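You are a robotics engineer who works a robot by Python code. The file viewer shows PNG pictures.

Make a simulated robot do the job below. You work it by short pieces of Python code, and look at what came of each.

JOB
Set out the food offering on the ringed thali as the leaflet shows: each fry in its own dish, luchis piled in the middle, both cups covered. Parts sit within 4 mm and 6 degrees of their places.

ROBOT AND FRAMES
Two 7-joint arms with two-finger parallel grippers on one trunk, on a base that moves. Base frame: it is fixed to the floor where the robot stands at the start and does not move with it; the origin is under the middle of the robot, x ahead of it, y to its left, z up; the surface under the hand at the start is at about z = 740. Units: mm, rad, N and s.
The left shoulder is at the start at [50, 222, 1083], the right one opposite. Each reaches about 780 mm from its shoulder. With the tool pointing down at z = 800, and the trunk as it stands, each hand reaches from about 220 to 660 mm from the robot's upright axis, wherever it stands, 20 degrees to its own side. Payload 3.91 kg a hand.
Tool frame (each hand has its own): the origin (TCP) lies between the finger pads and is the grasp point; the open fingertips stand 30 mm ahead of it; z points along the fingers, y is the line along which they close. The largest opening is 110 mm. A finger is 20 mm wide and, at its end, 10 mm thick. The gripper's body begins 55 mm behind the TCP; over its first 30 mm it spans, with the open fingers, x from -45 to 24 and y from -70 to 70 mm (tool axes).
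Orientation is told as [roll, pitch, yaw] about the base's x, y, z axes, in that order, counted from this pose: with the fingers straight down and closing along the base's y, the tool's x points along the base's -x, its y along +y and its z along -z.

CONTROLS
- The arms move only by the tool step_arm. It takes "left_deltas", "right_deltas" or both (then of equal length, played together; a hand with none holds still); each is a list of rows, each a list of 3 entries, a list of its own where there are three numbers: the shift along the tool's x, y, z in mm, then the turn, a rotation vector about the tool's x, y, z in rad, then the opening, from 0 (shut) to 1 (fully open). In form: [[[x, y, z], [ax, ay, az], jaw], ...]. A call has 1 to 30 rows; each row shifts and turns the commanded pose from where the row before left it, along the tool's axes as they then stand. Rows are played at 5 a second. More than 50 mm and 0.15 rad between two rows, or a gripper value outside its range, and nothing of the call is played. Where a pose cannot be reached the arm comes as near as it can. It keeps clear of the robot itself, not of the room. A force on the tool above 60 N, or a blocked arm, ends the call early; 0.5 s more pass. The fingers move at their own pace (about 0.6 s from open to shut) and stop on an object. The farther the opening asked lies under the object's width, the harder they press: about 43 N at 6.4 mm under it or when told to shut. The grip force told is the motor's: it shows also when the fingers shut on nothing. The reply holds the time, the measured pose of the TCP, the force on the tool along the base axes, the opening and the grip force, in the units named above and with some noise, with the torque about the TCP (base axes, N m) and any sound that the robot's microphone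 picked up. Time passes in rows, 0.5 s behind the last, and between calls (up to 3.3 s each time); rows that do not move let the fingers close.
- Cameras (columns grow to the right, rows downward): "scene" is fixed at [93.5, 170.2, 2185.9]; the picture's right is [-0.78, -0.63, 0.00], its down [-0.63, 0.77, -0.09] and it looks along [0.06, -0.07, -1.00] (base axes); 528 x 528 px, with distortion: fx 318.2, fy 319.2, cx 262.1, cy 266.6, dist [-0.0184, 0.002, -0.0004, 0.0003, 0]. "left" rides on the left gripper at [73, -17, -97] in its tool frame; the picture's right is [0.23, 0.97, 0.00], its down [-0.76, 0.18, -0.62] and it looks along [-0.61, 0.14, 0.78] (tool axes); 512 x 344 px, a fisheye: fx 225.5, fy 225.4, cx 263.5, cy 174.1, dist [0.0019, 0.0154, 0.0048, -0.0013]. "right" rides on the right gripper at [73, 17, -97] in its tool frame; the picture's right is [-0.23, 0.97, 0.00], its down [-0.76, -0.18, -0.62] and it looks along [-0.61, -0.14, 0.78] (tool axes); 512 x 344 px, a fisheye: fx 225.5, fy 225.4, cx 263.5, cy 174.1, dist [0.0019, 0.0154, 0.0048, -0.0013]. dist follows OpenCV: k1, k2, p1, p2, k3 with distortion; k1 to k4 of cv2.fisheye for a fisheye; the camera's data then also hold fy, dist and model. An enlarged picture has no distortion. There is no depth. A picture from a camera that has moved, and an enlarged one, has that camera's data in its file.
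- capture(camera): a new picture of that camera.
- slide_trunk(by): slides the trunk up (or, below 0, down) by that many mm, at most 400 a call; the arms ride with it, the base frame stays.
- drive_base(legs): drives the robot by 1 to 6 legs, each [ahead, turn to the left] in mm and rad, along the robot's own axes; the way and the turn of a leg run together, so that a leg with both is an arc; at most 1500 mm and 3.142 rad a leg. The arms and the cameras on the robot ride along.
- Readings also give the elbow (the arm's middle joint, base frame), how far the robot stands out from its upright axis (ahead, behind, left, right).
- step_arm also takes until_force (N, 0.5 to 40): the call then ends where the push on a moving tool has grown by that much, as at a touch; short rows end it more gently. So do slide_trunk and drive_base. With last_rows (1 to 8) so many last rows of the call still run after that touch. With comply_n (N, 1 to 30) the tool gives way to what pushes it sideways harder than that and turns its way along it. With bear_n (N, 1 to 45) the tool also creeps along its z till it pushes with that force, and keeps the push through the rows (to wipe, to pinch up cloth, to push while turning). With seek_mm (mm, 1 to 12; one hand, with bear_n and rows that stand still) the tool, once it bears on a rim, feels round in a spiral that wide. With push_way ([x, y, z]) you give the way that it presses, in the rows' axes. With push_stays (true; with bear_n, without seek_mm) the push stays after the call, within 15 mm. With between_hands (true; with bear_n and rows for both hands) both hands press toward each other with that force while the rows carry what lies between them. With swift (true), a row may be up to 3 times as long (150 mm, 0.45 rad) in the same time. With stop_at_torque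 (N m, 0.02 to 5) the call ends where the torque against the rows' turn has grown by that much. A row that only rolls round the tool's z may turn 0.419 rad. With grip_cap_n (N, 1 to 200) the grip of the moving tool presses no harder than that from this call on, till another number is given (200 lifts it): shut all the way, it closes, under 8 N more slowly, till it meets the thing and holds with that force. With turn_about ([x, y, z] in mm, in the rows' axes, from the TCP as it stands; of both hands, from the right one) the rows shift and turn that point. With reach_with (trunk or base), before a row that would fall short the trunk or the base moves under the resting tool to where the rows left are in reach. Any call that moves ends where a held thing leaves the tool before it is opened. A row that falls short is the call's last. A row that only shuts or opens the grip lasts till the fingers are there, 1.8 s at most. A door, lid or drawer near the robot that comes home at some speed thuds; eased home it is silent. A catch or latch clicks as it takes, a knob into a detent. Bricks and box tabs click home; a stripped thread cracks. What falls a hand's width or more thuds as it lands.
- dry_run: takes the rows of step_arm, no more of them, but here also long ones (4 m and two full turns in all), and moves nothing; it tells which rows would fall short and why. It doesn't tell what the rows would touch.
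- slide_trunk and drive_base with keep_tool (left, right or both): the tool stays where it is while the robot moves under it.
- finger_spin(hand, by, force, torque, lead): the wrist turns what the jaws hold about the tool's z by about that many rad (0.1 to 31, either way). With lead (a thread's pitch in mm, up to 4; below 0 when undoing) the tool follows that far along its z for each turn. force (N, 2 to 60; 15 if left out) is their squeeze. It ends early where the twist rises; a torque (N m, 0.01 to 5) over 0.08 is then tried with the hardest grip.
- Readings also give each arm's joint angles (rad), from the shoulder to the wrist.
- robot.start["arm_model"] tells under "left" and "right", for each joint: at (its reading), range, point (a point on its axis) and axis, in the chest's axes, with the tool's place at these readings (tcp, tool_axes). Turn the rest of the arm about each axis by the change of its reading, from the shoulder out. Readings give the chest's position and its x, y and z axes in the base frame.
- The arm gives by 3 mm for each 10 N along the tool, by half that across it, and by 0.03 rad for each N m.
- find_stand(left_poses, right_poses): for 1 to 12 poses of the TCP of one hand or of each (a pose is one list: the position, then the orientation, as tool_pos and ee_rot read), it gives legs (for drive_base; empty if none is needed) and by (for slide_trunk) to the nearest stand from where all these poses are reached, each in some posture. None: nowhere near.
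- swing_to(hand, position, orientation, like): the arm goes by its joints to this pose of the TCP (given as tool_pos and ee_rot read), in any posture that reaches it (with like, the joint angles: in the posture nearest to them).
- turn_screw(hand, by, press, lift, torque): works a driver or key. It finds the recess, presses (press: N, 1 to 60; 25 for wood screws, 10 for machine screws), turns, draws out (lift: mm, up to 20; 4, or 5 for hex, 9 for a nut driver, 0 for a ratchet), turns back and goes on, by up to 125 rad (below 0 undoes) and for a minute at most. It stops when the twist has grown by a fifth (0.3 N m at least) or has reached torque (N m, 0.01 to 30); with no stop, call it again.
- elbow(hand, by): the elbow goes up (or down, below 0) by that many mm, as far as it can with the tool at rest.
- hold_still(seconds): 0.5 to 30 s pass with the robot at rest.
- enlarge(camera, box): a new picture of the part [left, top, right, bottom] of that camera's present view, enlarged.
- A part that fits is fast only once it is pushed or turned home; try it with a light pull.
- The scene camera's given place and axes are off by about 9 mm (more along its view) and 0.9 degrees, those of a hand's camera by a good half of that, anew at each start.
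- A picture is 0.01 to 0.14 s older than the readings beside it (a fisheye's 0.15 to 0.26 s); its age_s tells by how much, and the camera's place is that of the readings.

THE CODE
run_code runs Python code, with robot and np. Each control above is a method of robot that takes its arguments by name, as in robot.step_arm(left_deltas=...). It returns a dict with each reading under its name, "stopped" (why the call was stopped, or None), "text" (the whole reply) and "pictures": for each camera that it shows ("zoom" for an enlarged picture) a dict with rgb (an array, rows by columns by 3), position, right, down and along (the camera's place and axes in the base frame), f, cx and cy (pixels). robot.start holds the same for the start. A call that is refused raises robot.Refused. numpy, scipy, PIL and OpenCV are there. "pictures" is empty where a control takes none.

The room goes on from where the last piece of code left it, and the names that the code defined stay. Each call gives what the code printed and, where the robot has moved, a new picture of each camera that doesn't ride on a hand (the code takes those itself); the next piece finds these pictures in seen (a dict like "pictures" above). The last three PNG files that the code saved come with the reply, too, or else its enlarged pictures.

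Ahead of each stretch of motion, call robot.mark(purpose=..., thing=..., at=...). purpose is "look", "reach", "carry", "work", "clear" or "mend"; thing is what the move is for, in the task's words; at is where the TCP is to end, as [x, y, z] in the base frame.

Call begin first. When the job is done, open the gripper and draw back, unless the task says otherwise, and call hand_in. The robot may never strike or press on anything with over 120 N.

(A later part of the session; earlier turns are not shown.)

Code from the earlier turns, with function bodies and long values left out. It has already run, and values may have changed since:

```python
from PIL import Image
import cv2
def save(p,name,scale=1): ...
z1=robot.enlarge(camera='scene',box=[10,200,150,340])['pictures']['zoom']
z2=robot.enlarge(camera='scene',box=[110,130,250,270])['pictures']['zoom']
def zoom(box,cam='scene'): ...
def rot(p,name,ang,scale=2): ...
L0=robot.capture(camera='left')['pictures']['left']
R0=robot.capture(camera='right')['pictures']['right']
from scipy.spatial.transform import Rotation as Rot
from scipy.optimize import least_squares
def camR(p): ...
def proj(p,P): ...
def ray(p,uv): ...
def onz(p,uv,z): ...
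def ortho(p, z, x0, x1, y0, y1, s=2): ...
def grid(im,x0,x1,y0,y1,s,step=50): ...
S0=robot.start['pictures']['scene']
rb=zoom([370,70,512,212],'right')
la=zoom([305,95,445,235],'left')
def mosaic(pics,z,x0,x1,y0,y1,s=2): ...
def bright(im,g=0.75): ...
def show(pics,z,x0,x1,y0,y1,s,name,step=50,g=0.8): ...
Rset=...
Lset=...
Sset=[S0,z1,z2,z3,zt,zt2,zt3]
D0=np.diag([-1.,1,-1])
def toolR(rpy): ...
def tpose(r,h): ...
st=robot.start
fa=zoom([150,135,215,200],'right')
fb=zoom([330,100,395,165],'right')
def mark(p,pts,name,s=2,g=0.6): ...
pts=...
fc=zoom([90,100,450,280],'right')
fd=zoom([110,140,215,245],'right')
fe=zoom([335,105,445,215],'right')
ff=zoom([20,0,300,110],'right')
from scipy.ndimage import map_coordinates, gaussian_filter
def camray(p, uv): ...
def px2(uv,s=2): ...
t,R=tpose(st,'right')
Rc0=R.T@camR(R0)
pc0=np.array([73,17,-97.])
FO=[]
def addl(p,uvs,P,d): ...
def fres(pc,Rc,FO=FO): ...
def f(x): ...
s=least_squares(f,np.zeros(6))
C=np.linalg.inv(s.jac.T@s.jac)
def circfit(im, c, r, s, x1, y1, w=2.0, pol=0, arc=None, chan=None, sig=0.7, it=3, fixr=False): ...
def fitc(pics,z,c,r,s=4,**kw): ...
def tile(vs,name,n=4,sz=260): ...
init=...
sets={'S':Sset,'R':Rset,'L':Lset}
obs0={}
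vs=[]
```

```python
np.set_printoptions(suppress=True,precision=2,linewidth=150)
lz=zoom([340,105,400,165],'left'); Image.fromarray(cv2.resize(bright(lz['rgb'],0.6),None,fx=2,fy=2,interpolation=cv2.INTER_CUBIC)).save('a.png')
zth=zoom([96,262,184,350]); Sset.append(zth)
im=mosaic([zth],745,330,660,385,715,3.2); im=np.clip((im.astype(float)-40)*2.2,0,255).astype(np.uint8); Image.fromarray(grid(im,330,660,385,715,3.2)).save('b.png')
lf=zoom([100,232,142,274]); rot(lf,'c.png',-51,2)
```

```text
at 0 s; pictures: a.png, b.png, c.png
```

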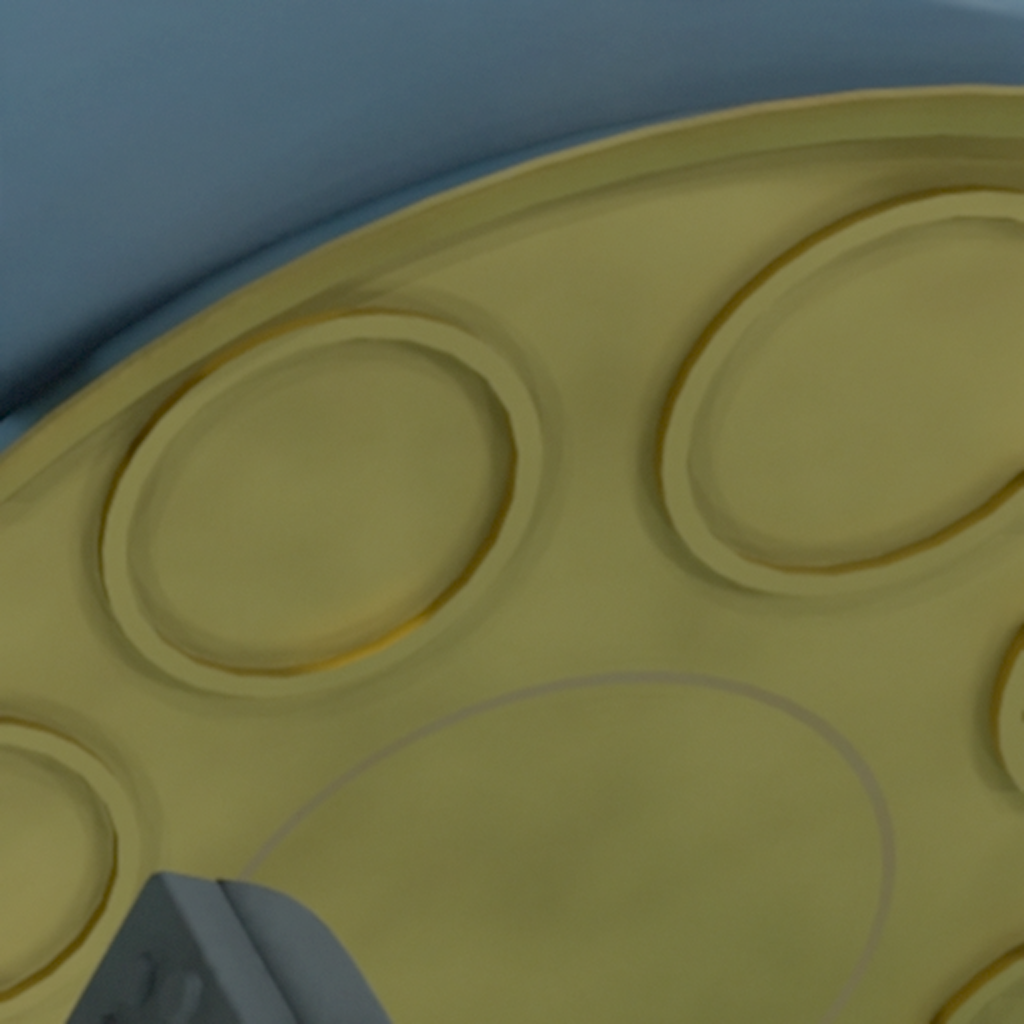

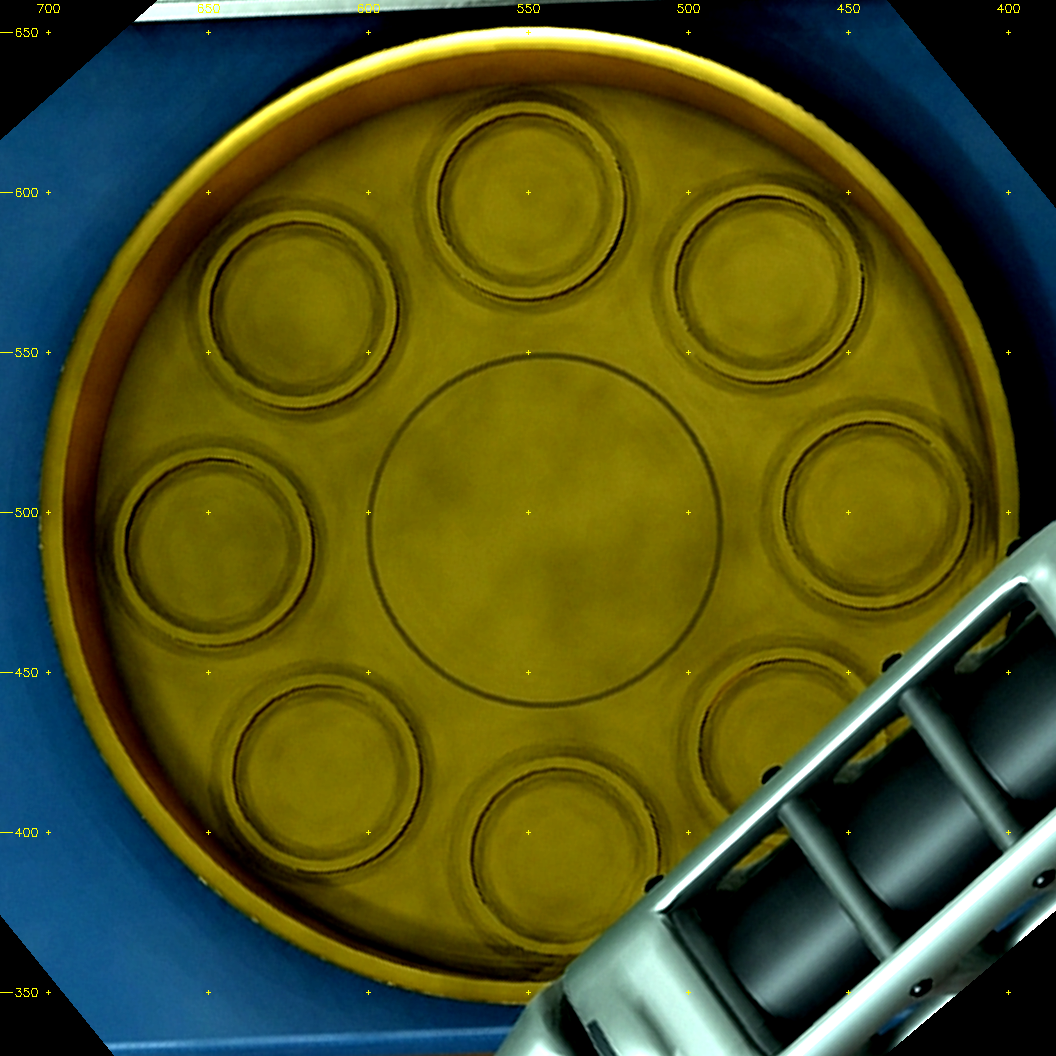

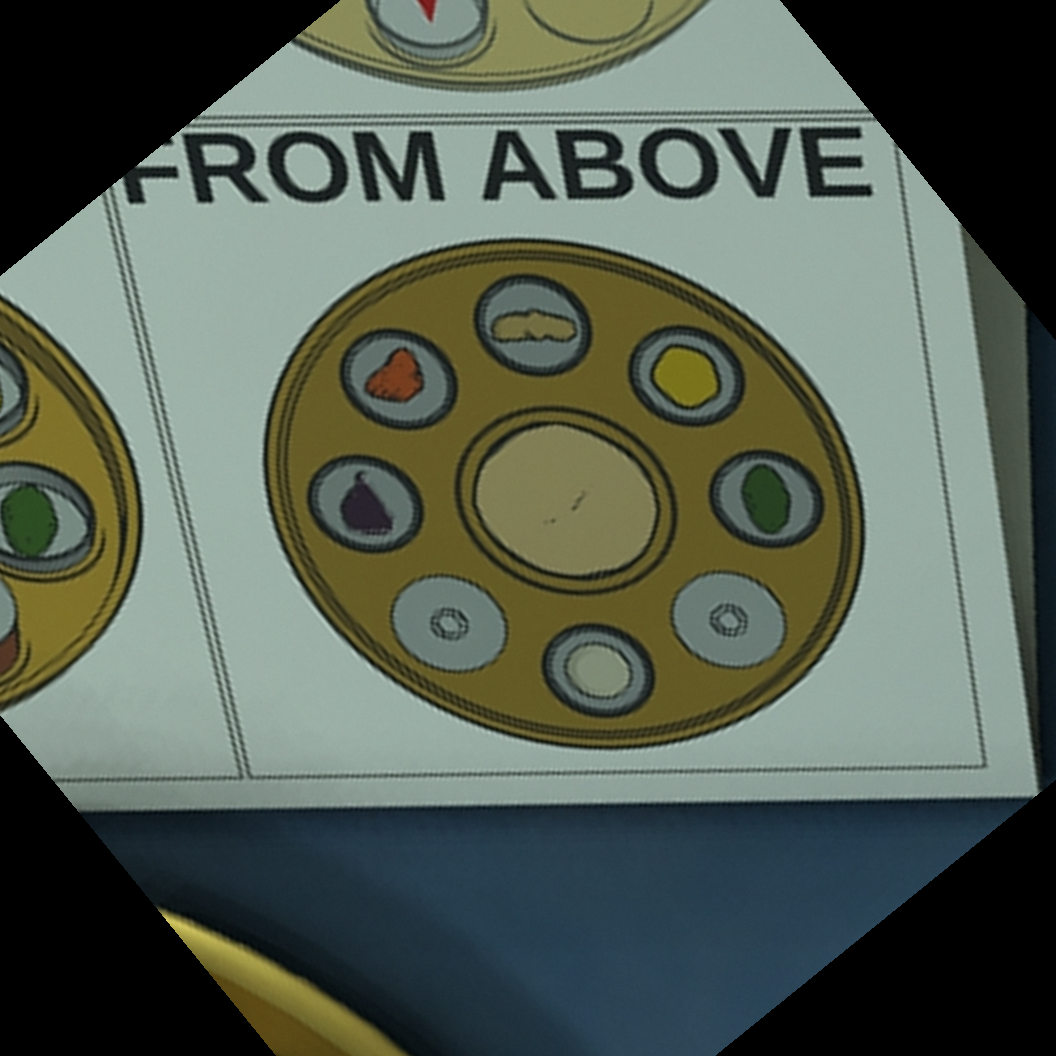

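```python
def edgepts(pics,z,c,r,w=1.5,mode='out',arc=None,s=4,chan=None,step=4.,sig=0.8,it=3,fixr=False,ret=False):
    # finds edge points of a level circle; returns fitted circle, base-frame points on plane z (in the pictures' given pose)
    m=r+w+5; x0,x1,y0,y1=c[0]-m,c[0]+m,c[1]-m,c[1]+m
    im=mosaic(pics,z,x0,x1,y0,y1,s)
    g=im.astype(float); valid=im.sum(2)>0; g=g.mean(2) if chan is None else g@np.array(chan,float)
    g=gaussian_filter(g,sig)
    c=np.array(c,float)[:2]
    A=np.radians(np.arange(0,360,step)) if arc is None else np.concatenate([np.radians(np.arange(a,b,step)) for a,b in arc])
    for k in range(it):
        rr=r+np.arange(-w-1,w+1+1e-6,0.1)
        X=c[0]+np.outer(np.cos(A),rr); Y=c[1]+np.outer(np.sin(A),rr)
        pr=map_coordinates(g,[(x1-X)*s,(y1-Y)*s],order=3,mode='nearest')
        if mode=='valley': sc=pr[:,:-20]+pr[:,20:]-2*pr[:,10:-10]
        elif mode=='ridge': sc=-(pr[:,:-20]+pr[:,20:]-2*pr[:,10:-10])
        else:
            gr=pr[:,13:-7]-pr[:,7:-13]; sc={'out':-gr,'in':gr,'any':np.abs(gr)}[mode]
        X=X[:,10:-10];Y=Y[:,10:-10]
        j=sc.argmax(1); ii=np.arange(len(A)); ok=(j>0)&(j<sc.shape[1]-1)&(sc[ii,j]>0.25*np.median(sc[ii,j]))
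        P=np.c_[X[ii,j],Y[ii,j]][ok]; r0=r
        q=least_squares(lambda q:np.r_[np.hypot(P[:,0]-q[0],P[:,1]-q[1])-q[2],(q[2]-r0)*(30 if fixr else 0.0)],[c[0],c[1],r],loss='cauchy',f_scale=0.25)
        c=q.x[:2]; r=q.x[2]; w=max(w*0.7,0.9)
    P=P[np.abs(q.fun[:-1])<0.6]
    v=bright(im,0.7).copy()
    for a in P: cv2.circle(v,(int(round((y1-a[1])*s)),int(round((x1-a[0])*s))),1,(255,0,0),-1)
    return np.array([c[0],c[1],r,len(P)]),np.c_[P,np.full(len(P),z)],v
# views: name -> dict(kind,pic(given pose),tool pose)
VIEW={'S':dict(kind='S',p=S0),'L0':dict(kind='L',p=L0),'R0':dict(kind='R',p=R0,t=t,R=R)}
OBS=[]  # (view, feature, camera rays, sigma)
def addobs(view,feat,P,pic,sig=0.3):
    global OBS
    d=(P-np.asarray(pic['position']))@camR(pic); d/=np.linalg.norm(d,axis=1,keepdims=True)
    OBS=[o for o in OBS if not(o[0]==view and o[1]==feat)]
    if len(d)>24: d=d[np.linspace(0,len(d)-1,24).astype(int)]
    OBS.append((view,feat,d,sig))
vn={'S':'S','R':'R0','L':'L0'}; vs=[]
for (k,n),o in obs0.items():
    if n.startswith('lid') and k!='S': continue
    q,P,v=edgepts(sets[k],745,o[:2],o[2],w=1.0); addobs(vn[k],n,P,sets[k][0])
# thali middle circle
q,P,v=edgepts([zth],745,(494,545),55,mode='valley'); print(q); addobs('S','mid',P,S0,0.2); vs.append(v)
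q,P,v=edgepts([la,lz],745,(523,562),56,mode='valley',arc=[(50,285)],w=2,chan=(0.3,1,-1)); print(q); addobs('L0','mid',P,L0); vs.append(v)
def ringobs(view,pics,k,c,z=745,sc=1.0,campos=None,w=1.3,half=65,arcs=(0,1)):
    cp=np.asarray(pics[0]['position']); az=np.degrees(np.arctan2(c[1]-cp[1],c[0]-cp[0])); out=[]
    for j,(nm,r,a) in enumerate((('ri',27.4*sc,az),('ro',30.8*sc,az+180))):
        if j not in arcs: continue
        q,P,v=edgepts(pics,z,c,r,mode='valley',arc=[(a-half,a+half)],w=w,it=1,fixr=True); addobs(view,nm+str(k),P,pics[0]); out.append(v)
    return out
# rings k=0..7: 0 far, counter-clockwise seen from above (1 far-left, 2 left ...)
for k,c in {0:(597,549),1:(563.5,621.5),2:(489.5,647.5),3:(418,613),6:(499,441.5),7:(571,475.3)}.items(): vs+=ringobs('S',[zth],k,c)
for k,c in {2:(516,668),3:(445,633),4:(419,555.5),5:(453,484),6:(528.5,458)}.items(): vs+=ringobs('L0',[la,lz],k,c,sc=1.02,w=1.8)
tile(vs,'a.png',6,190)
```

```text
[494.38 544.92  54.7   90.  ]
[522.86 562.13  56.02  43.  ]
at 0 s; pictures: a.png
```

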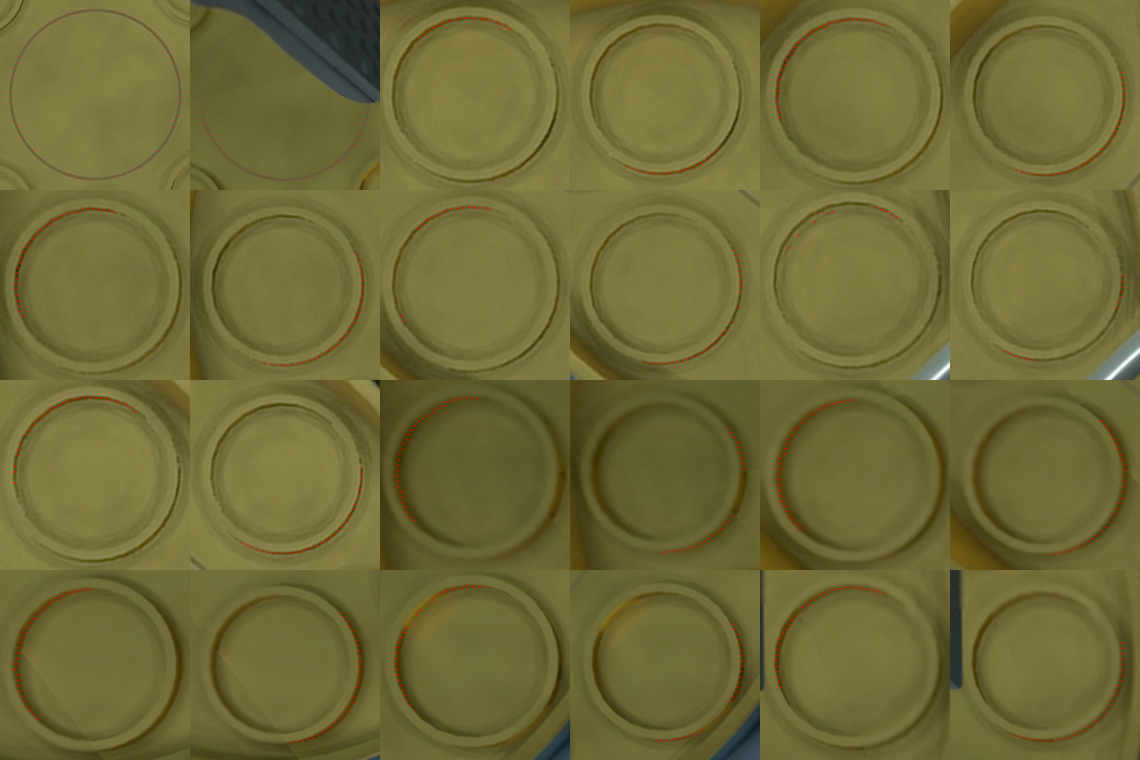

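```python
PAR={'S':np.zeros(6),'Rm':np.r_[s.x],'Lm':np.zeros(6),'v_R0':np.zeros(6),'v_L0':np.zeros(6),
 'dish':np.array([765,29.]),'th':np.array([520,558,0.05,103,745,55,27.4,30.8]),'pad':np.array([10.,55.])}
for n in 'ABCDEF':
    o=obs0.get(('S',n),np.array([554,-110])); PAR[n]=o[:2]+[25,10]
for n,z in (('cupS',785),('cupC',785),('lid1',752),('lid2',752)): PAR[n]=np.r_[obs0['S',n][:2]+[25,10],z,29]
def feat(P,n):
    if n in ('A','B','C','D','E','F') or n.startswith('dish_'): return np.r_[P[n][:2],P['dish'][0]],P['dish'][1]
    th=P['th']
    if n=='mid': return np.r_[th[:2],th[4]],th[5]
    if n[:2] in('ri','ro') and n[2].isdigit():
        a=th[2]+int(n[2])*np.pi/4
        return np.array([th[0]+th[3]*np.cos(a),th[1]+th[3]*np.sin(a),th[4]+0.9]),th[6] if n[:2]=='ri' else th[7]
    return P[n][:3],(P[n][3] if len(P[n])>3 else None)
def rv(x): return Rot.from_rotvec(x).as_matrix()
def mount(P): return pc0+P['Rm'][:3], rv(P['Rm'][3:])@Rc0
def vpose(P,name):
    V=VIEW[name]; p=V['p']
    if V['kind']=='S': return np.asarray(p['position'])+P['S'][:3], rv(P['S'][3:])@camR(p)
    if V['kind']=='L': return np.asarray(p['position'])+P['Lm'][:3], rv(P['Lm'][3:])@camR(p)
    tt,RR=vtool(P,name); pc,Rc=mount(P)
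    return tt+RR@pc, RR@Rc
def vtool(P,name):
    V=VIEW[name]; e=P['v_'+name]
    return V['t']+e[:3], rv(e[3:])@V['R']
def resid(P,views=None,detail=False):
    out=[]; poses={}; det=[]
    for vw,fe_,d,sg in OBS:
        if views is not None and vw not in views: continue
        if vw not in poses: poses[vw]=vpose(P,vw)
        o,Rm=poses[vw]; D=d@Rm.T; c,r=feat(P,fe_)
        X=o+D*((c[2]-o[2])/D[:,2])[:,None]
        e=(X[:,:2]-c[:2]).ravel() if r is None else np.hypot(X[:,0]-c[0],X[:,1]-c[1])-r
        out.append(e/sg/ (1 if r is None else 1.5)); det.append((vw,fe_,round(float(np.sqrt(np.mean(e**2))),2)))
    if detail: return det
    pc,Rc=mount(P); w,g=P['pad']
    out.append(fres(pc,Rc,[(r,Q*np.array([w/10,g/55,1]),d) for r,Q,d in FO])/0.25)
    out+= [(P['pad']-[10,55])/[0.5,0.3],P['S']/np.r_[7,7,12,[.012]*3],P['Rm']/np.r_[[4]*3,[.007]*3],P['Lm']/np.r_[[4]*3,[.007]*3]]
    for k in P:
        if k.startswith('v_') and k[2:] in VIEW and (views is None or k[2:] in views): out.append(P[k]/VIEW[k[2:]].get('sig',np.r_[[1.0]*3,[.0015]*3]))
    return np.concatenate(out)
def solve(keys=None,views=None):
    keys=keys or list(PAR); sz=[len(PAR[k]) for k in keys]; ix=np.cumsum([0]+sz)
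    def un(x):
        P=dict(PAR)
        for i,k in enumerate(keys): P[k]=x[ix[i]:ix[i+1]]
        return P
    x0=np.concatenate([PAR[k] for k in keys]).astype(float)
    q=least_squares(lambda x:np.r_[resid(un(x),views),(x-x0)*0.01],x0,loss='soft_l1',f_scale=1.5,x_scale='jac',max_nfev=40)
    PAR.update(un(q.x)); sd=np.sqrt(np.diag(np.linalg.inv(q.jac.T@q.jac)))
    return {k:sd[ix[i]:ix[i+1]] for i,k in enumerate(keys)}
PAR['cupC']=np.r_[PAR['cupC']]; 
sd=solve()
for k in PAR: print(k,PAR[k].round(4) if k in('S','Rm','Lm') else PAR[k],sd[k])
print(resid(PAR,detail=True))
def fix(p,view):
    o,Rm=vpose(PAR,view); q=dict(p); q['position']=o; q['right'],q['down'],q['along']=Rm.T; return q
```

```text
S [ 4.24 -1.7  -9.31  0.   -0.01 -0.  ] [ 3.49  3.4  11.48  0.    0.    0.  ]
Rm [ 0.01  1.32  3.64  0.01 -0.    0.01] [0.47 0.48 0.74 0.   0.   0.  ]
Lm [-4.96 -6.6  -2.51 -0.01 -0.   -0.01] [1.61 3.02 1.48 0.   0.   0.  ]
v_R0 [ 0.17  0.33  0.2  -0.   -0.    0.  ] [0.99 1.02 0.99 0.   0.   0.  ]
v_L0 [-0.  0.  0. -0. -0. -0.] [1. 1. 1. 0. 0. 0.]
dish [763.27  28.88] [3.97 0.31]
th [519.5  545.96   0.05 102.76 745.43  54.74  27.59  30.78] [3.18 6.13 0.   1.1  4.18 0.59 0.3  0.33]
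pad [ 9.66 55.08] [0.1 0.3]
A [697.05 244.57] [4.27 3.19]
B [694.3  172.87] [4.19 2.54]
C [681.32  49.09] [4.01 1.67]
D [683.58 -24.2 ] [4.03 1.51]
E [ 652.9 -120. ] [3.73 1.82]
F [ 571.78 -103.94] [2.91 1.59]
cupS [598.46  18.97 781.44  28.77] [3.19 1.39 3.74 0.31]
cupC [520.   119.94 806.49  28.18] [29.68  3.96 96.18  1.99]
lid1 [615.91 256.8  756.6   29.38] [34.24  6.54 93.65  1.95]
lid2 [600.95 118.68 758.33  29.33] [33.43  3.91 94.08  1.96]
[('S', 'A', 0.18), ('S', 'B', 0.12), ('S', 'C', 0.17), ('S', 'D', 0.17), ('S', 'E', 0.17), ('S', 'cupS', 0.21), ('S', 'cupC', 0.18), ('S', 'lid1', 0.09), ('S', 'lid2', 0.1), ('R0', 'C', 0.11), ('R0', 'D', 0.12), ('R0', 'E', 0.17), ('R0', 'F', 0.19), ('R0', 'cupS', 0.12), ('L0', 'A', 0.21), ('L0', 'B', 0.18), ('L0', 'E', 0.16), ('L0', 'F', 0.21), ('S', 'mid', 0.12), ('L0', 'mid', 0.11), ('S', 'ri0', 0.08), ('S', 'ro0', 0.07), ('S', 'ri1', 0.08), ('S', 'ro1', 0.07), ('S', 'ri2', 0.12), ('S', 'ro2', 0.1), ('S', 'ri3', 0.11), ('S', 'ro3', 0.12), ('S', 'ri6', 1.53), ('S', 'ro6', 0.14), ('S', 'ri7', 0.09), ('S', 'ro7', 0.09), ('L0', 'ri2', 0.28), ('L0', 'ro2', 0.21), ('L0', 'ri3', 0.22), ('L0', 'ro3', 0.23), ('L0', 'ri4', 0.32), ('L0', 'ro4', 0.25), ('L0', 'ri5', 0.31), ('L0', 'ro5', 0.25), ('L0', 'ri6', 0.19), ('L0', 'ro6', 0.19)]
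at 0 s; pictures: none, as the robot has not moved
```

```python
OBS=[o for o in OBS if not(o[0]=='S' and o[1]=='ri6')]
def tri(pairs):
    A=np.zeros((3,3)); b=np.zeros(3); L=[]
    for p,uv in pairs:
        d=ray(p,uv)[0]; o=np.asarray(p['position']); M=np.eye(3)-np.outer(d,d); A+=M; b+=M@o; L.append((M,o))
    X=np.linalg.solve(A,b); return X,[round(float(np.linalg.norm(M@(X-o))),1) for M,o in L]
F=fix(ff,'R0'); RB=fix(rb,'R0')
print('side table foot',onz(F,px2([(722,502),(518,594)]),0))
print('low shelf edge',[onz(F,px2([(500,0),(695,462)]),z) for z in (50,100)])
print('wheel fronts',[onz(F,px2([(792,472),(866,440)]),z) for z in (40,70)],[onz(RB,px2([(197,377),(288,345)]),z) for z in (40,70)])
print('cabinet foot',onz(F,px2([(875,655),(1020,605)]),0))
sb=zoom([160,150,400,390]); SB=fix(sb,'S')
show([SB],0,-500,600,-600,600,0.9,'a.png',100,0.6)
sc_=zoom([300,190,388,278]); SC=fix(sc_,'S'); save(sc_,'b.png',2)
```

```text
side table foot [[ 124.61 -382.85    0.  ]
 [ 147.15 -848.55    0.  ]]
low shelf edge [array([[-290.49, -396.08,   50.  ],
       [  81.03, -385.05,   50.  ]]), array([[-261.  , -378.5 ,  100.  ],
       [  92.76, -368.01,  100.  ]])]
wheel fronts [array([[ 127.14, -236.22,   40.  ],
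       [ 122.06, -103.46,   40.  ]]), array([[ 132.8 , -230.32,   70.  ],
       [ 127.86, -101.33,   70.  ]])] [array([[126.45, 137.58,  40.  ],
       [127.8 , 278.63,  40.  ]]), array([[132.13, 132.87,  70.  ],
       [133.44, 269.91,  70.  ]])]
cabinet foot [[ 410.18 -188.85    0.  ]
 [ 396.9   120.76    0.  ]]
at 0 s; pictures: a.png, b.png
```

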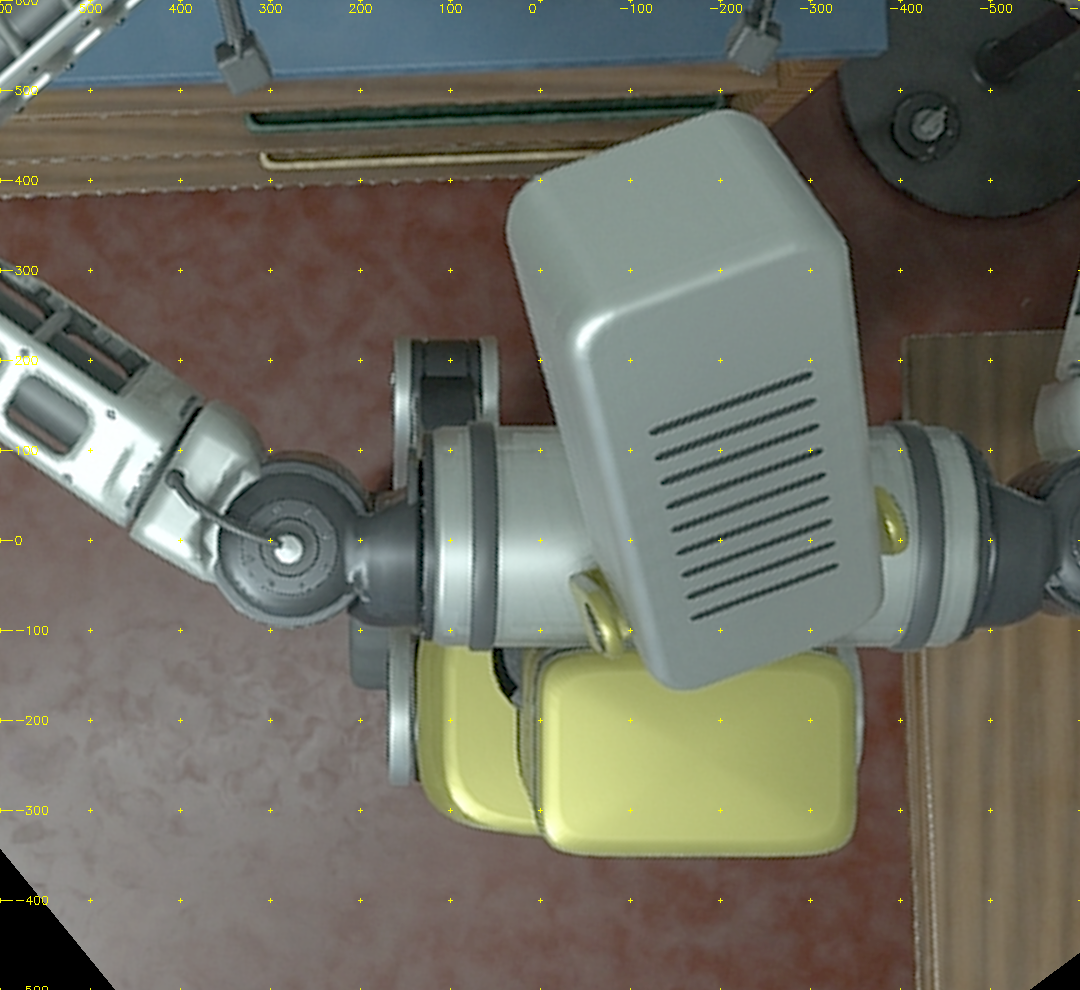

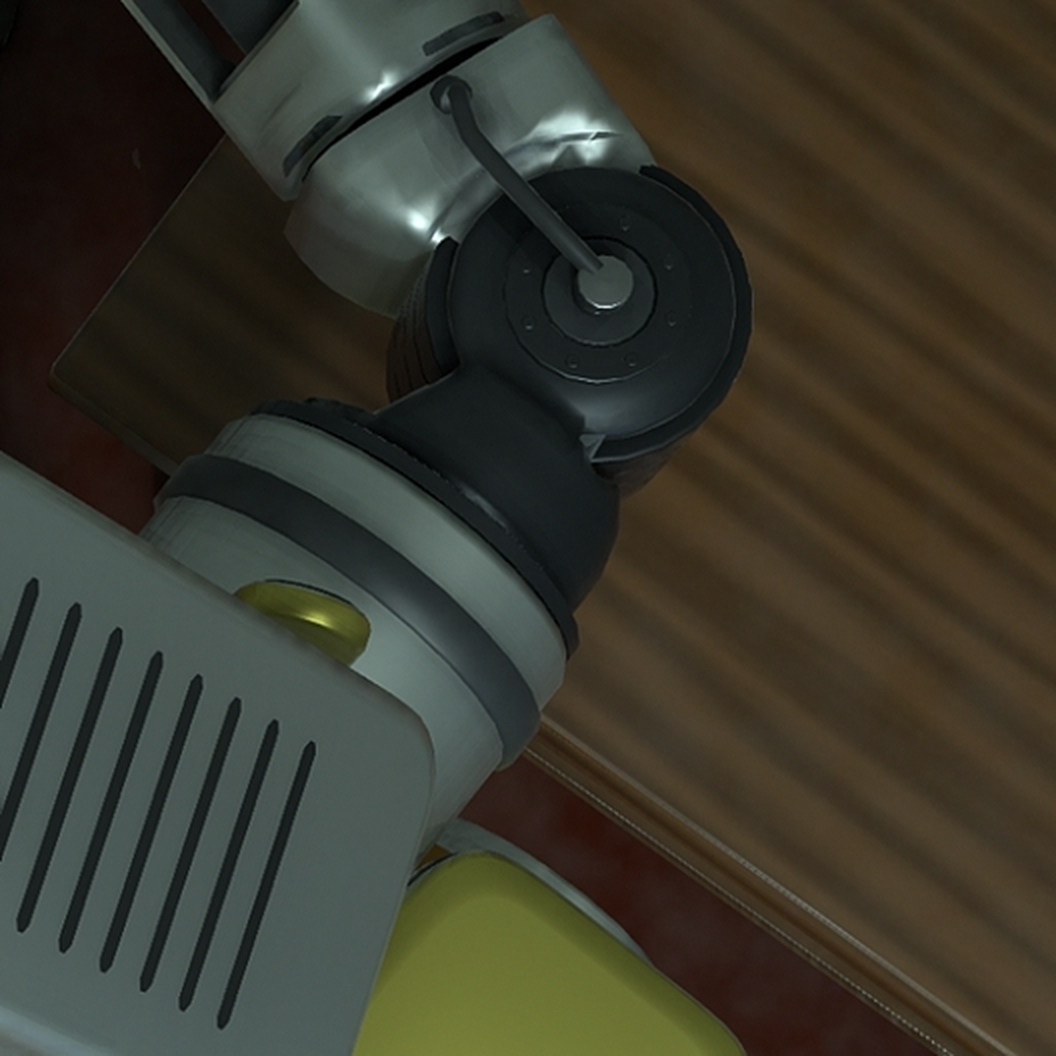

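```python
print('side top corner',tri([(F,px2([(508,310)])),(SC,px2([(50,376)]))]))
print('leg top',[onz(F,px2([(470,365)]),z) for z in (600,700)])
print('shelf edge',[onz(F,px2([(360,0),(520,270),(585,405)]),z) for z in (300,400,500)])
g1=zoom([60,0,460,60],'right'); g2=zoom([60,0,460,60],'left')
for g,n in ((g1,'a.png'),(g2,'b.png')): Image.fromarray(cv2.resize(bright(g['rgb'],0.5),None,fx=2,fy=2,interpolation=cv2.INTER_CUBIC)).save(n)
```

```text
side top corner (array([ 179.25, -207.46,  746.75]), [1.0, 1.0])
leg top [array([[ 129.93, -327.33,  600.  ]]), array([[ 169.53, -267.07,  700.  ]])]
shelf edge [array([[-171.74, -426.07,  300.  ],
       [ -27.52, -400.85,  300.  ],
       [  67.59, -400.89,  300.  ]]), array([[-109.17, -376.12,  400.  ],
       [  16.94, -354.07,  400.  ],
       [ 100.1 , -354.1 ,  400.  ]]), array([[ -46.59, -326.17,  500.  ],
       [  61.4 , -307.28,  500.  ],
       [ 132.61, -307.31,  500.  ]])]
at 0 s; pictures: a.png, b.png
```

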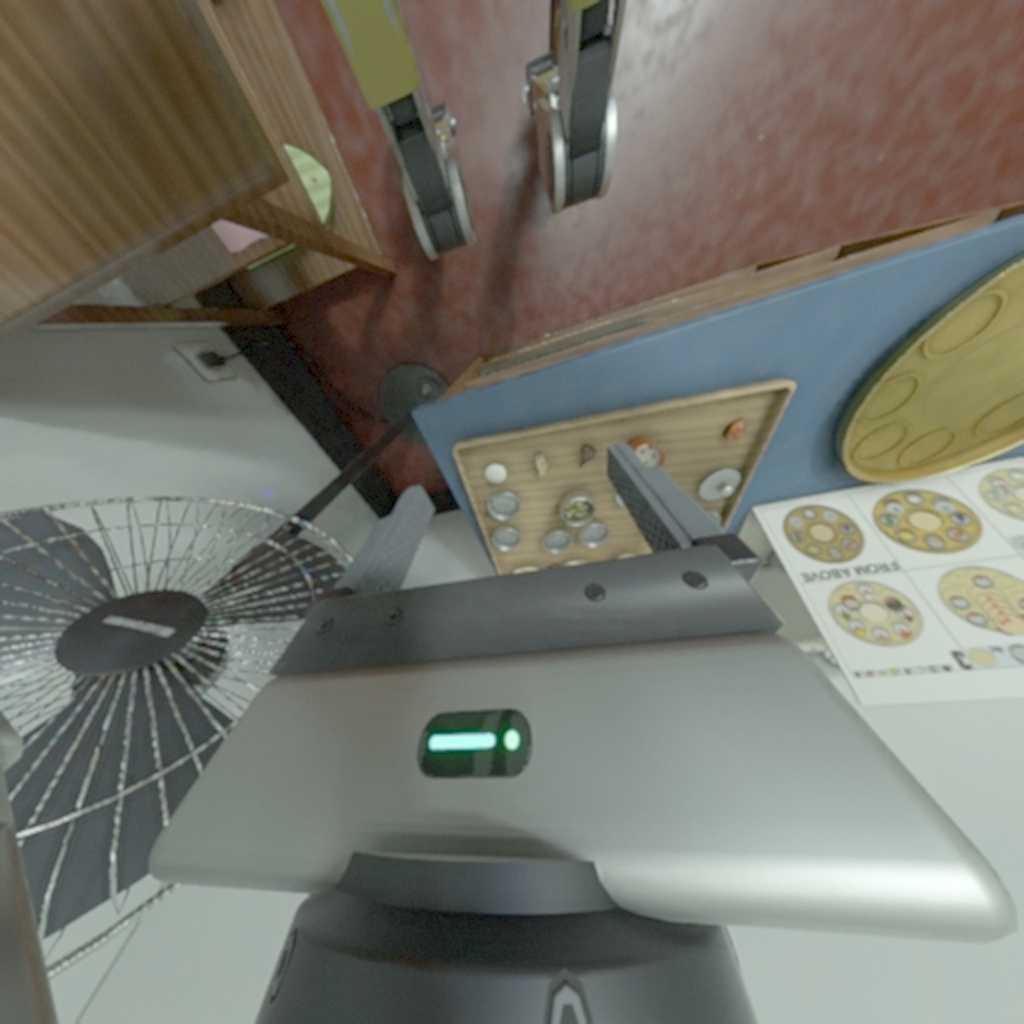

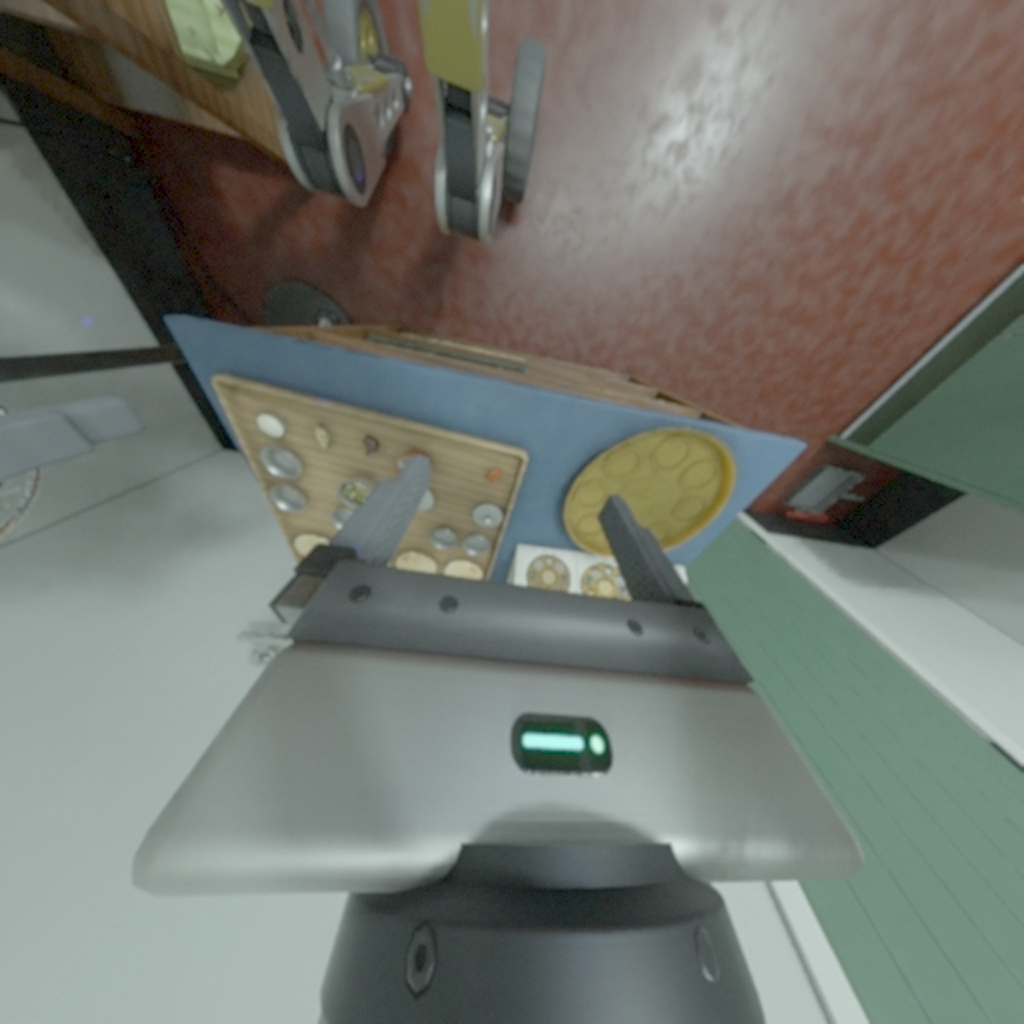

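```python
w1=zoom([135,90,195,150]); w2=zoom([45,190,105,250]); 
w3=zoom([65,240,115,290],'left'); w4=zoom([440,240,490,290],'right')
def sv(p,n,g=0.7,s=2): Image.fromarray(cv2.resize(bright(p['rgb'],g),None,fx=s,fy=s,interpolation=cv2.INTER_CUBIC)).save(n)
Image.fromarray(np.hstack([bright(w1['rgb']),bright(w2['rgb'])])).save('a.png'); Image.fromarray(np.hstack([bright(w3['rgb']),bright(w4['rgb'])])).save('b.png')
show([fix(S0,'S')],745,-600,1200,-700,1400,0.5,'c.png',100,0.6);
```

```text
at 0 s; pictures: a.png, b.png, c.png
```

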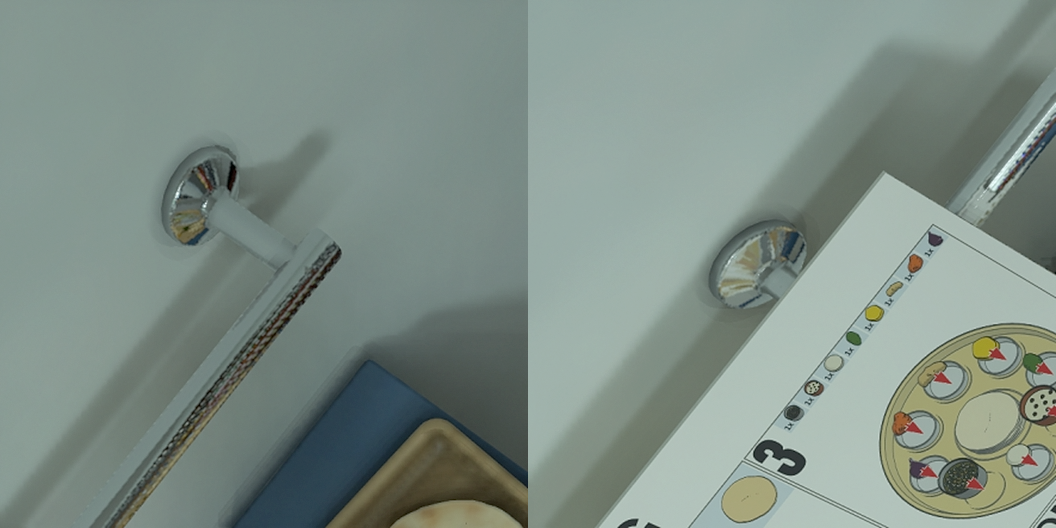

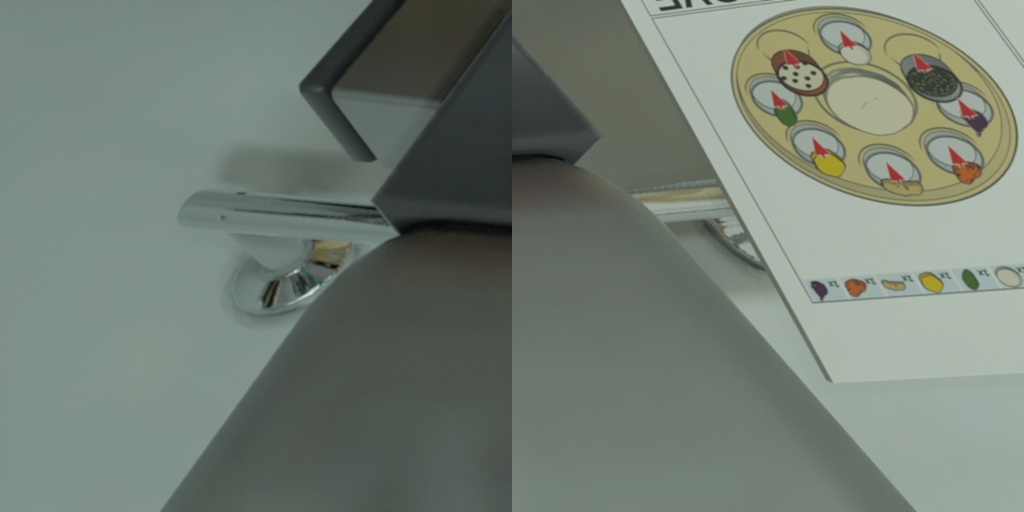

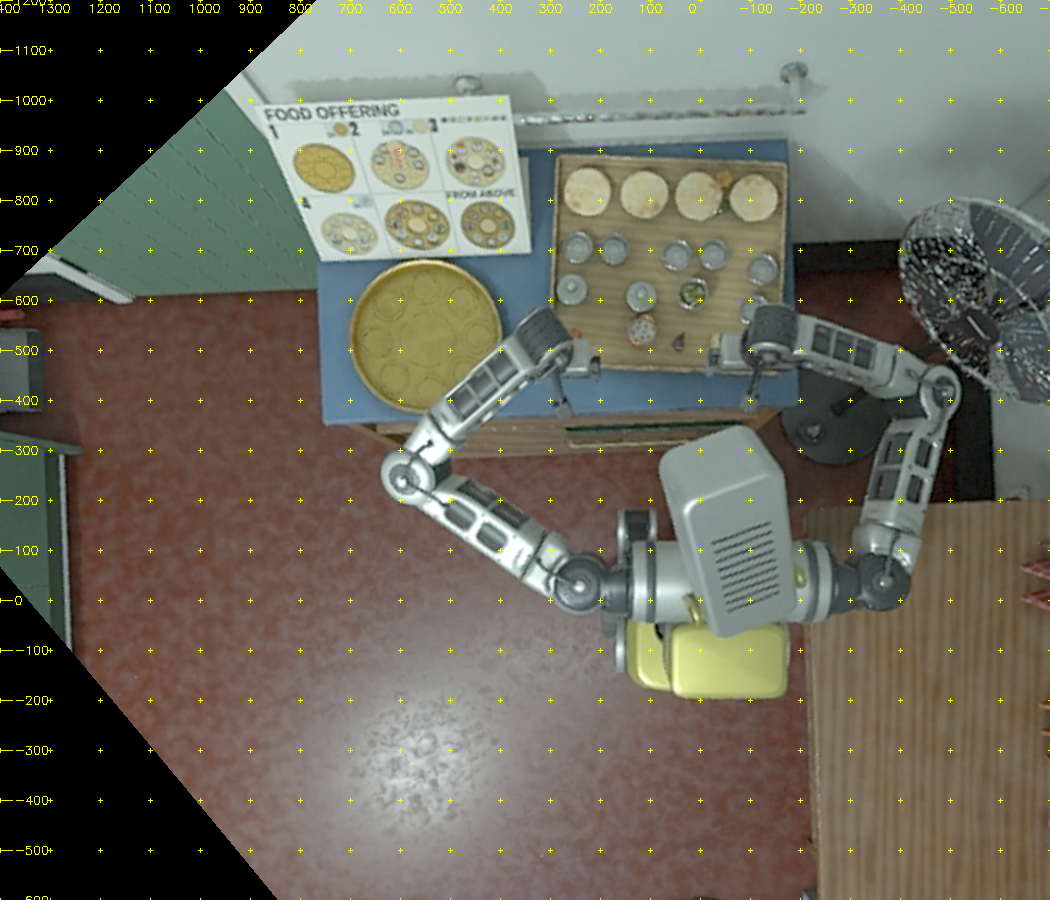

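```python
W1=fix(w1,'S');W2=fix(w2,'S');W3=fix(w3,'L0');W4=fix(w4,'R0')
print('rail end',tri([(W1,[(330,243)]),(W3,[(187,208)])]))
print('flange',tri([(W1,[(200,195)]),(W3,[(290,275)])]))
print('leaflet top right',tri([(W2,[(885-528,172)]),(W4,[(833-512,382)])]))
Z1=fix(z1,'S'); FE=fix(fe,'R0')
print('leaflet bottom right',tri([(Z1,[(497,165)]),(FE,px2([(938,610)]))]))
print('table corner',tri([(fix(z2,'S'),[(253,7)])]+[(fix(z2,'S'),[(253,7)])]) if False else onz(fix(z2,'S'),[(253,7)],740))
AM=st['arm_model']['right']; q0=np.array(AM['at']); PT=np.array(AM['point']); AX=np.array(AM['axis']); AX/=np.linalg.norm(AX,axis=1,keepdims=True); RG=np.array(AM['range'])
T0=np.array(AM['tcp']); RT0=np.array(AM['tool_axes']).T
def fk(q,full=False):
    Rr=np.eye(3); tt=np.zeros(3); pts=[]; axs=[]
    for i in range(7):
        a=Rr@AX[i]; p=Rr@PT[i]+tt; pts.append(p); axs.append(a)
        Q=rv(a*(q[i]-q0[i])); Rr=Q@Rr; tt=Q@(tt-p)+p
    return (Rr@T0+tt,Rr@RT0,np.array(pts),np.array(axs)) if full else (Rr@T0+tt,Rr@RT0)
def ik(p,Rt,qs,elb=None,wq=0.0):
    def f(q):
        a,b,pts,_=fk(q,True); e=np.r_[a-p,300*Rot.from_matrix(b@Rt.T).as_rotvec()]
        if elb is not None: e=np.r_[e,0.05*(pts[3][2]-elb)]
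        return np.r_[e,wq*(q-qs)]
    s_=least_squares(f,np.clip(qs,RG[:,0]+.021,RG[:,1]-.021),bounds=(RG[:,0]+.02,RG[:,1]-.02),max_nfev=60)
    return s_.x,np.linalg.norm(s_.fun[:6])
print(fk(q0), np.linalg.norm(PT[3]-PT[1]),np.linalg.norm(PT[5]-PT[3]))
for j in (0.035,0.2,0.4,0.6,2.5):
    q=q0.copy(); q[3]=j; _,_,pts,_=fk(q,True); print(j,np.linalg.norm(pts[5]-pts[1]))
```

```text
rail end (array([ 868.8 , -164.03,  924.82]), [0.6, 0.6])
flange (array([ 932.11, -141.51,  928.41]), [0.7, 0.7])
leaflet top right (array([ 843.44,  344.88, 1002.89]), [0.4, 0.4])
leaflet bottom right (array([695.32, 338.31, 743.75]), [0.8, 0.8])
table corner [[ 921.28 -173.5   740.  ]]
(array([400.7, -47.6, -80.3]), array([[-1., -0.,  0.],
       [-0.,  1.,  0.],
       [ 0.,  0., -1.]])) 298.2898757919886 288.7088672001607
0.035 586.2432171667851
0.2 586.7029541037558
0.4 581.9127855317394
0.6 571.309944936823
2.5 222.82795716889754
at 0 s; pictures: none, as the robot has not moved
```

```python
pc,Rc=mount(PAR)
def toolray(p,uv): return camray(p,uv)@Rc.T
def ontool(p,uv,axis,val):
    d=toolray(p,uv); return pc+d*((val-pc[axis])/d[:,axis])[:,None]
print('body face edges',ontool(g1,px2([(275,672),(780,630),(150,870),(1015,915),(600,895),(340,885)]),0,24))
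# cone silhouettes: distance of the tangent ray from the tool axis
for uv in [(300,905),(262,1015),(725,935),(755,1015),(355,855),(595,865)]:
    d=toolray(g1,px2([uv]))[0]; s_=-(pc[:2]@d[:2])/(d[:2]@d[:2]); X=pc+s_*d; print(uv,'r',np.hypot(*X[:2]).round(1),'z',X[2].round(1))
print('finger back',ontool(fe,px2([(200,235),(310,365),(405,367),(530,505),(790,750),(830,757),(995,915)]),0,10))
def pose(x,y,z,yaw,tilt=0):  # degrees; tilt>0: fingers point away from the camera side
    return np.array([x,y,z],float), rv([0,0,np.radians(yaw)])@rv([0,-np.radians(tilt),0])@D0
thc=PAR['th'][:2]; ringxy=lambda k: PAR['th'][:2]+PAR['th'][3]*np.array([np.cos(PAR['th'][2]+k*np.pi/4),np.sin(PAR['th'][2]+k*np.pi/4)])
T={'lu4':pose(793,-102,780,-62,20),'lu3':pose(797,6,780,-62,20),'lu1':pose(806,226,780,-40,20),'yel':pose(830,-42,780,0,20),'E':pose(653,-120,780,0),'white':pose(512,-97,780,0),'beige':pose(512,-25,780,0),'purple':pose(510,45,780,0),'cupC':pose(528,120,790,0),'orange':pose(520,255,780,0),'lid1':pose(616,257,790,0)}
for k in (1,2,3,4,5): T['r%d'%k]=pose(*ringxy(k),780,45)
def check(b,th,zc=1083):
    Rb=rv([0,0,np.radians(th)]); o={}
    for n,(p,Rt) in T.items():
        q,e=ik(Rb.T@(p-[b[0],b[1],zc]),Rb.T@Rt,q0,wq=1.0)
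        m=np.minimum(q-RG[:,0],RG[:,1]-q); o[n]=(q,e,m.min(),m.argmin())
    return o
for b,th in (((110,270),45),((120,240),55),((125,210),62)):
    print(b,th,'shoulder',b+rv([0,0,np.radians(th)])[:2,:2]@[50,-222])
    for n,(q,e,m,j) in check(np.array(b),th).items(): print('  ',n,q,round(e,1),round(m,2),j)
```

```text
body face edges [[ 24.   -50.12 -73.92]
 [ 24.    51.87 -74.52]
 [ 24.   -48.26 -99.45]
 [ 24.    51.24 -98.76]
 [ 24.    16.34 -99.1 ]
 [ 24.   -15.72 -99.58]]
(300, 905) r 31.0 z -101.8
(262, 1015) r 30.7 z -108.5
(725, 935) r 31.4 z -103.5
(755, 1015) r 31.7 z -108.0
(355, 855) r 25.8 z -98.2
(595, 865) r 15.3 z -99.3
finger back [[ 10.    63.38  27.67]
 [ 10.    63.     3.06]
 [ 10.    68.64   0.31]
 [ 10.    68.02 -18.07]
 [ 10.    68.8  -41.07]
 [ 10.    70.13 -41.9 ]
 [ 10.    70.23 -52.16]]
(110, 270) 45 shoulder [302.33 148.38]
   lu4 [ 1.13  1.68 -1.69  1.14 -1.67  1.02 -1.69] 0.0 0.88 2
   lu3 [ 1.1   1.57 -1.53  1.32 -1.83  1.18 -1.4 ] 0.0 0.82 5
   lu1 [ 1.1   1.15 -1.32  1.33 -2.06  1.39 -1.42] 0.0 0.62 5
   yel [ 1.18  1.67 -1.73  1.13 -1.37  0.76 -2.91] 0.0 0.09 6
   E [ 1.6   2.15 -1.95  1.51 -1.57  1.21 -2.98] 2.6 0.02 6
   white [-0.14  2.22 -1.6   2.04 -2.42 -0.25 -1.51] 0.0 0.35 1
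   beige [ 1.28  2.41 -1.97  2.23 -1.77  0.97 -2.52] 0.0 0.15 1
   purple [ 1.21  2.24 -1.92  2.37 -1.89  0.98 -2.17] 0.0 0.14 3
   cupC [ 1.2   1.98 -1.77  2.4  -1.89  1.1  -1.87] 0.0 0.11 3
   orange [ 1.03  1.43 -1.48  2.33 -1.94  1.3  -1.41] 0.0 0.18 3
   lid1 [ 1.09  1.41 -1.41  2.01 -1.78  1.32 -1.74] 0.0 0.5 3
   r1 [ 1.3   0.09 -1.4   0.69 -1.85  1.46 -2.56] 0.0 0.45 6
   r2 [ 1.29  0.01 -1.42  0.8  -1.87  1.48 -2.36] 0.0 0.41 1
   r3 [ 1.23  0.12 -1.44  1.24 -1.92  1.54 -2.04] 0.0 0.47 5
   r4 [ 1.16  0.33 -1.44  1.66 -1.96  1.6  -1.83] 0.0 0.41 5
   r5 [ 1.11  0.59 -1.41  1.91 -1.97  1.6  -1.86] 0.0 0.41 5
(120, 240) 55 shoulder [330.53 153.62]
   lu4 [ 1.31  1.94 -1.91  1.3  -1.7   0.99 -1.62] 0.0 0.63 1
   lu3 [ 1.2   1.81 -1.74  1.47 -1.8   1.11 -1.31] 0.0 0.76 1
   lu1 [ 1.08  1.39 -1.41  1.49 -1.98  1.33 -1.29] 0.0 0.68 5
   yel [ 1.5   1.96 -1.99  1.29 -1.52  0.78 -2.82] 0.0 0.18 6
   E [ 1.55  2.4  -1.95  1.6  -1.57  1.18 -2.98] 1.9 0.02 6
   white [ 0.18  2.23 -2.01  2.09 -2.27 -0.23 -1.74] 0.0 0.33 1
   beige [ 0.97  2.52 -2.06  2.29 -1.75  0.62 -2.45] 0.0 0.05 1
   purple [ 1.07  2.41 -2.    2.44 -1.96  0.8  -2.08] 0.0 0.07 3
   cupC [ 1.22  2.19 -1.9   2.49 -1.96  1.04 -1.81] 0.0 0.02 3
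   orange [ 1.06  1.59 -1.59  2.43 -1.98  1.23 -1.27] 0.0 0.09 3
   lid1 [ 1.14  1.61 -1.54  2.12 -1.77  1.23 -1.63] 0.0 0.39 3
   r1 [ 1.27  0.32 -1.36  0.88 -1.86  1.48 -2.42] 0.0 0.53 5
   r2 [ 1.27  0.21 -1.39  0.94 -1.88  1.49 -2.24] 0.0 0.52 5
   r3 [ 1.21  0.28 -1.4   1.32 -1.92  1.55 -1.95] 0.0 0.46 5
   r4 [ 1.13  0.46 -1.4   1.72 -1.96  1.6  -1.74] 0.0 0.41 5
   r5 [ 1.07  0.72 -1.38  1.97 -1.97  1.59 -1.75] 0.0 0.42 5
(125, 210) 62 shoulder [344.49 149.92]
   lu4 [ 1.42  2.11 -1.98  1.38 -1.77  1.02 -1.57] 0.0 0.45 1
   lu3 [ 1.28  1.95 -1.85  1.54 -1.81  1.1  -1.26] 0.0 0.61 1
   lu1 [ 1.1   1.52 -1.49  1.55 -1.94  1.28 -1.21] 0.0 0.72 5
   yel [ 1.59  2.14 -2.    1.37 -1.63  0.83 -2.77] 0.0 0.23 6
   E [-0.02  2.08 -1.87  1.66 -2.55 -0.52 -1.17] 0.0 0.31 4
   white [ 0.36  2.29 -2.24  2.13 -2.17 -0.2  -1.88] 0.0 0.28 1
   beige [ 0.84  2.55 -2.16  2.33 -1.81  0.43 -2.32] 0.0 0.02 1
   purple [ 0.98  2.47 -2.08  2.49 -2.05  0.69 -1.94] 0.1 0.03 3
   cupC [ 1.22  2.27 -1.96  2.49 -1.97  1.   -1.77] 10.7 0.02 3
   orange [ 1.08  1.66 -1.65  2.46 -2.01  1.19 -1.18] 0.0 0.05 3
   lid1 [ 1.18  1.71 -1.61  2.17 -1.77  1.19 -1.57] 0.0 0.35 3
   r1 [ 1.26  0.42 -1.34  0.91 -1.85  1.48 -2.38] 0.0 0.53 5
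   r2 [ 1.26  0.3  -1.36  0.95 -1.87  1.49 -2.21] 0.0 0.52 5
   r3 [ 1.21  0.36 -1.37  1.31 -1.92  1.54 -1.92] 0.0 0.46 5
   r4 [ 1.12  0.53 -1.37  1.72 -1.95  1.59 -1.7 ] 0.0 0.42 5
   r5 [ 1.06  0.79 -1.35  1.98 -1.96  1.57 -1.7 ] 0.0 0.44 5
at 0 s; pictures: none, as the robot has not moved
```

```python
f1=zoom([228,55,352,179]); f2=zoom([0,155,140,344],'right'); f3=zoom([10,215,70,275],'right')
sv(f1,'a.png',0.6); sv(R0,'b.png',0.6,2); sv(f3,'c.png',0.6,1)
```

```text
at 0 s; pictures: a.png, b.png, c.png
```

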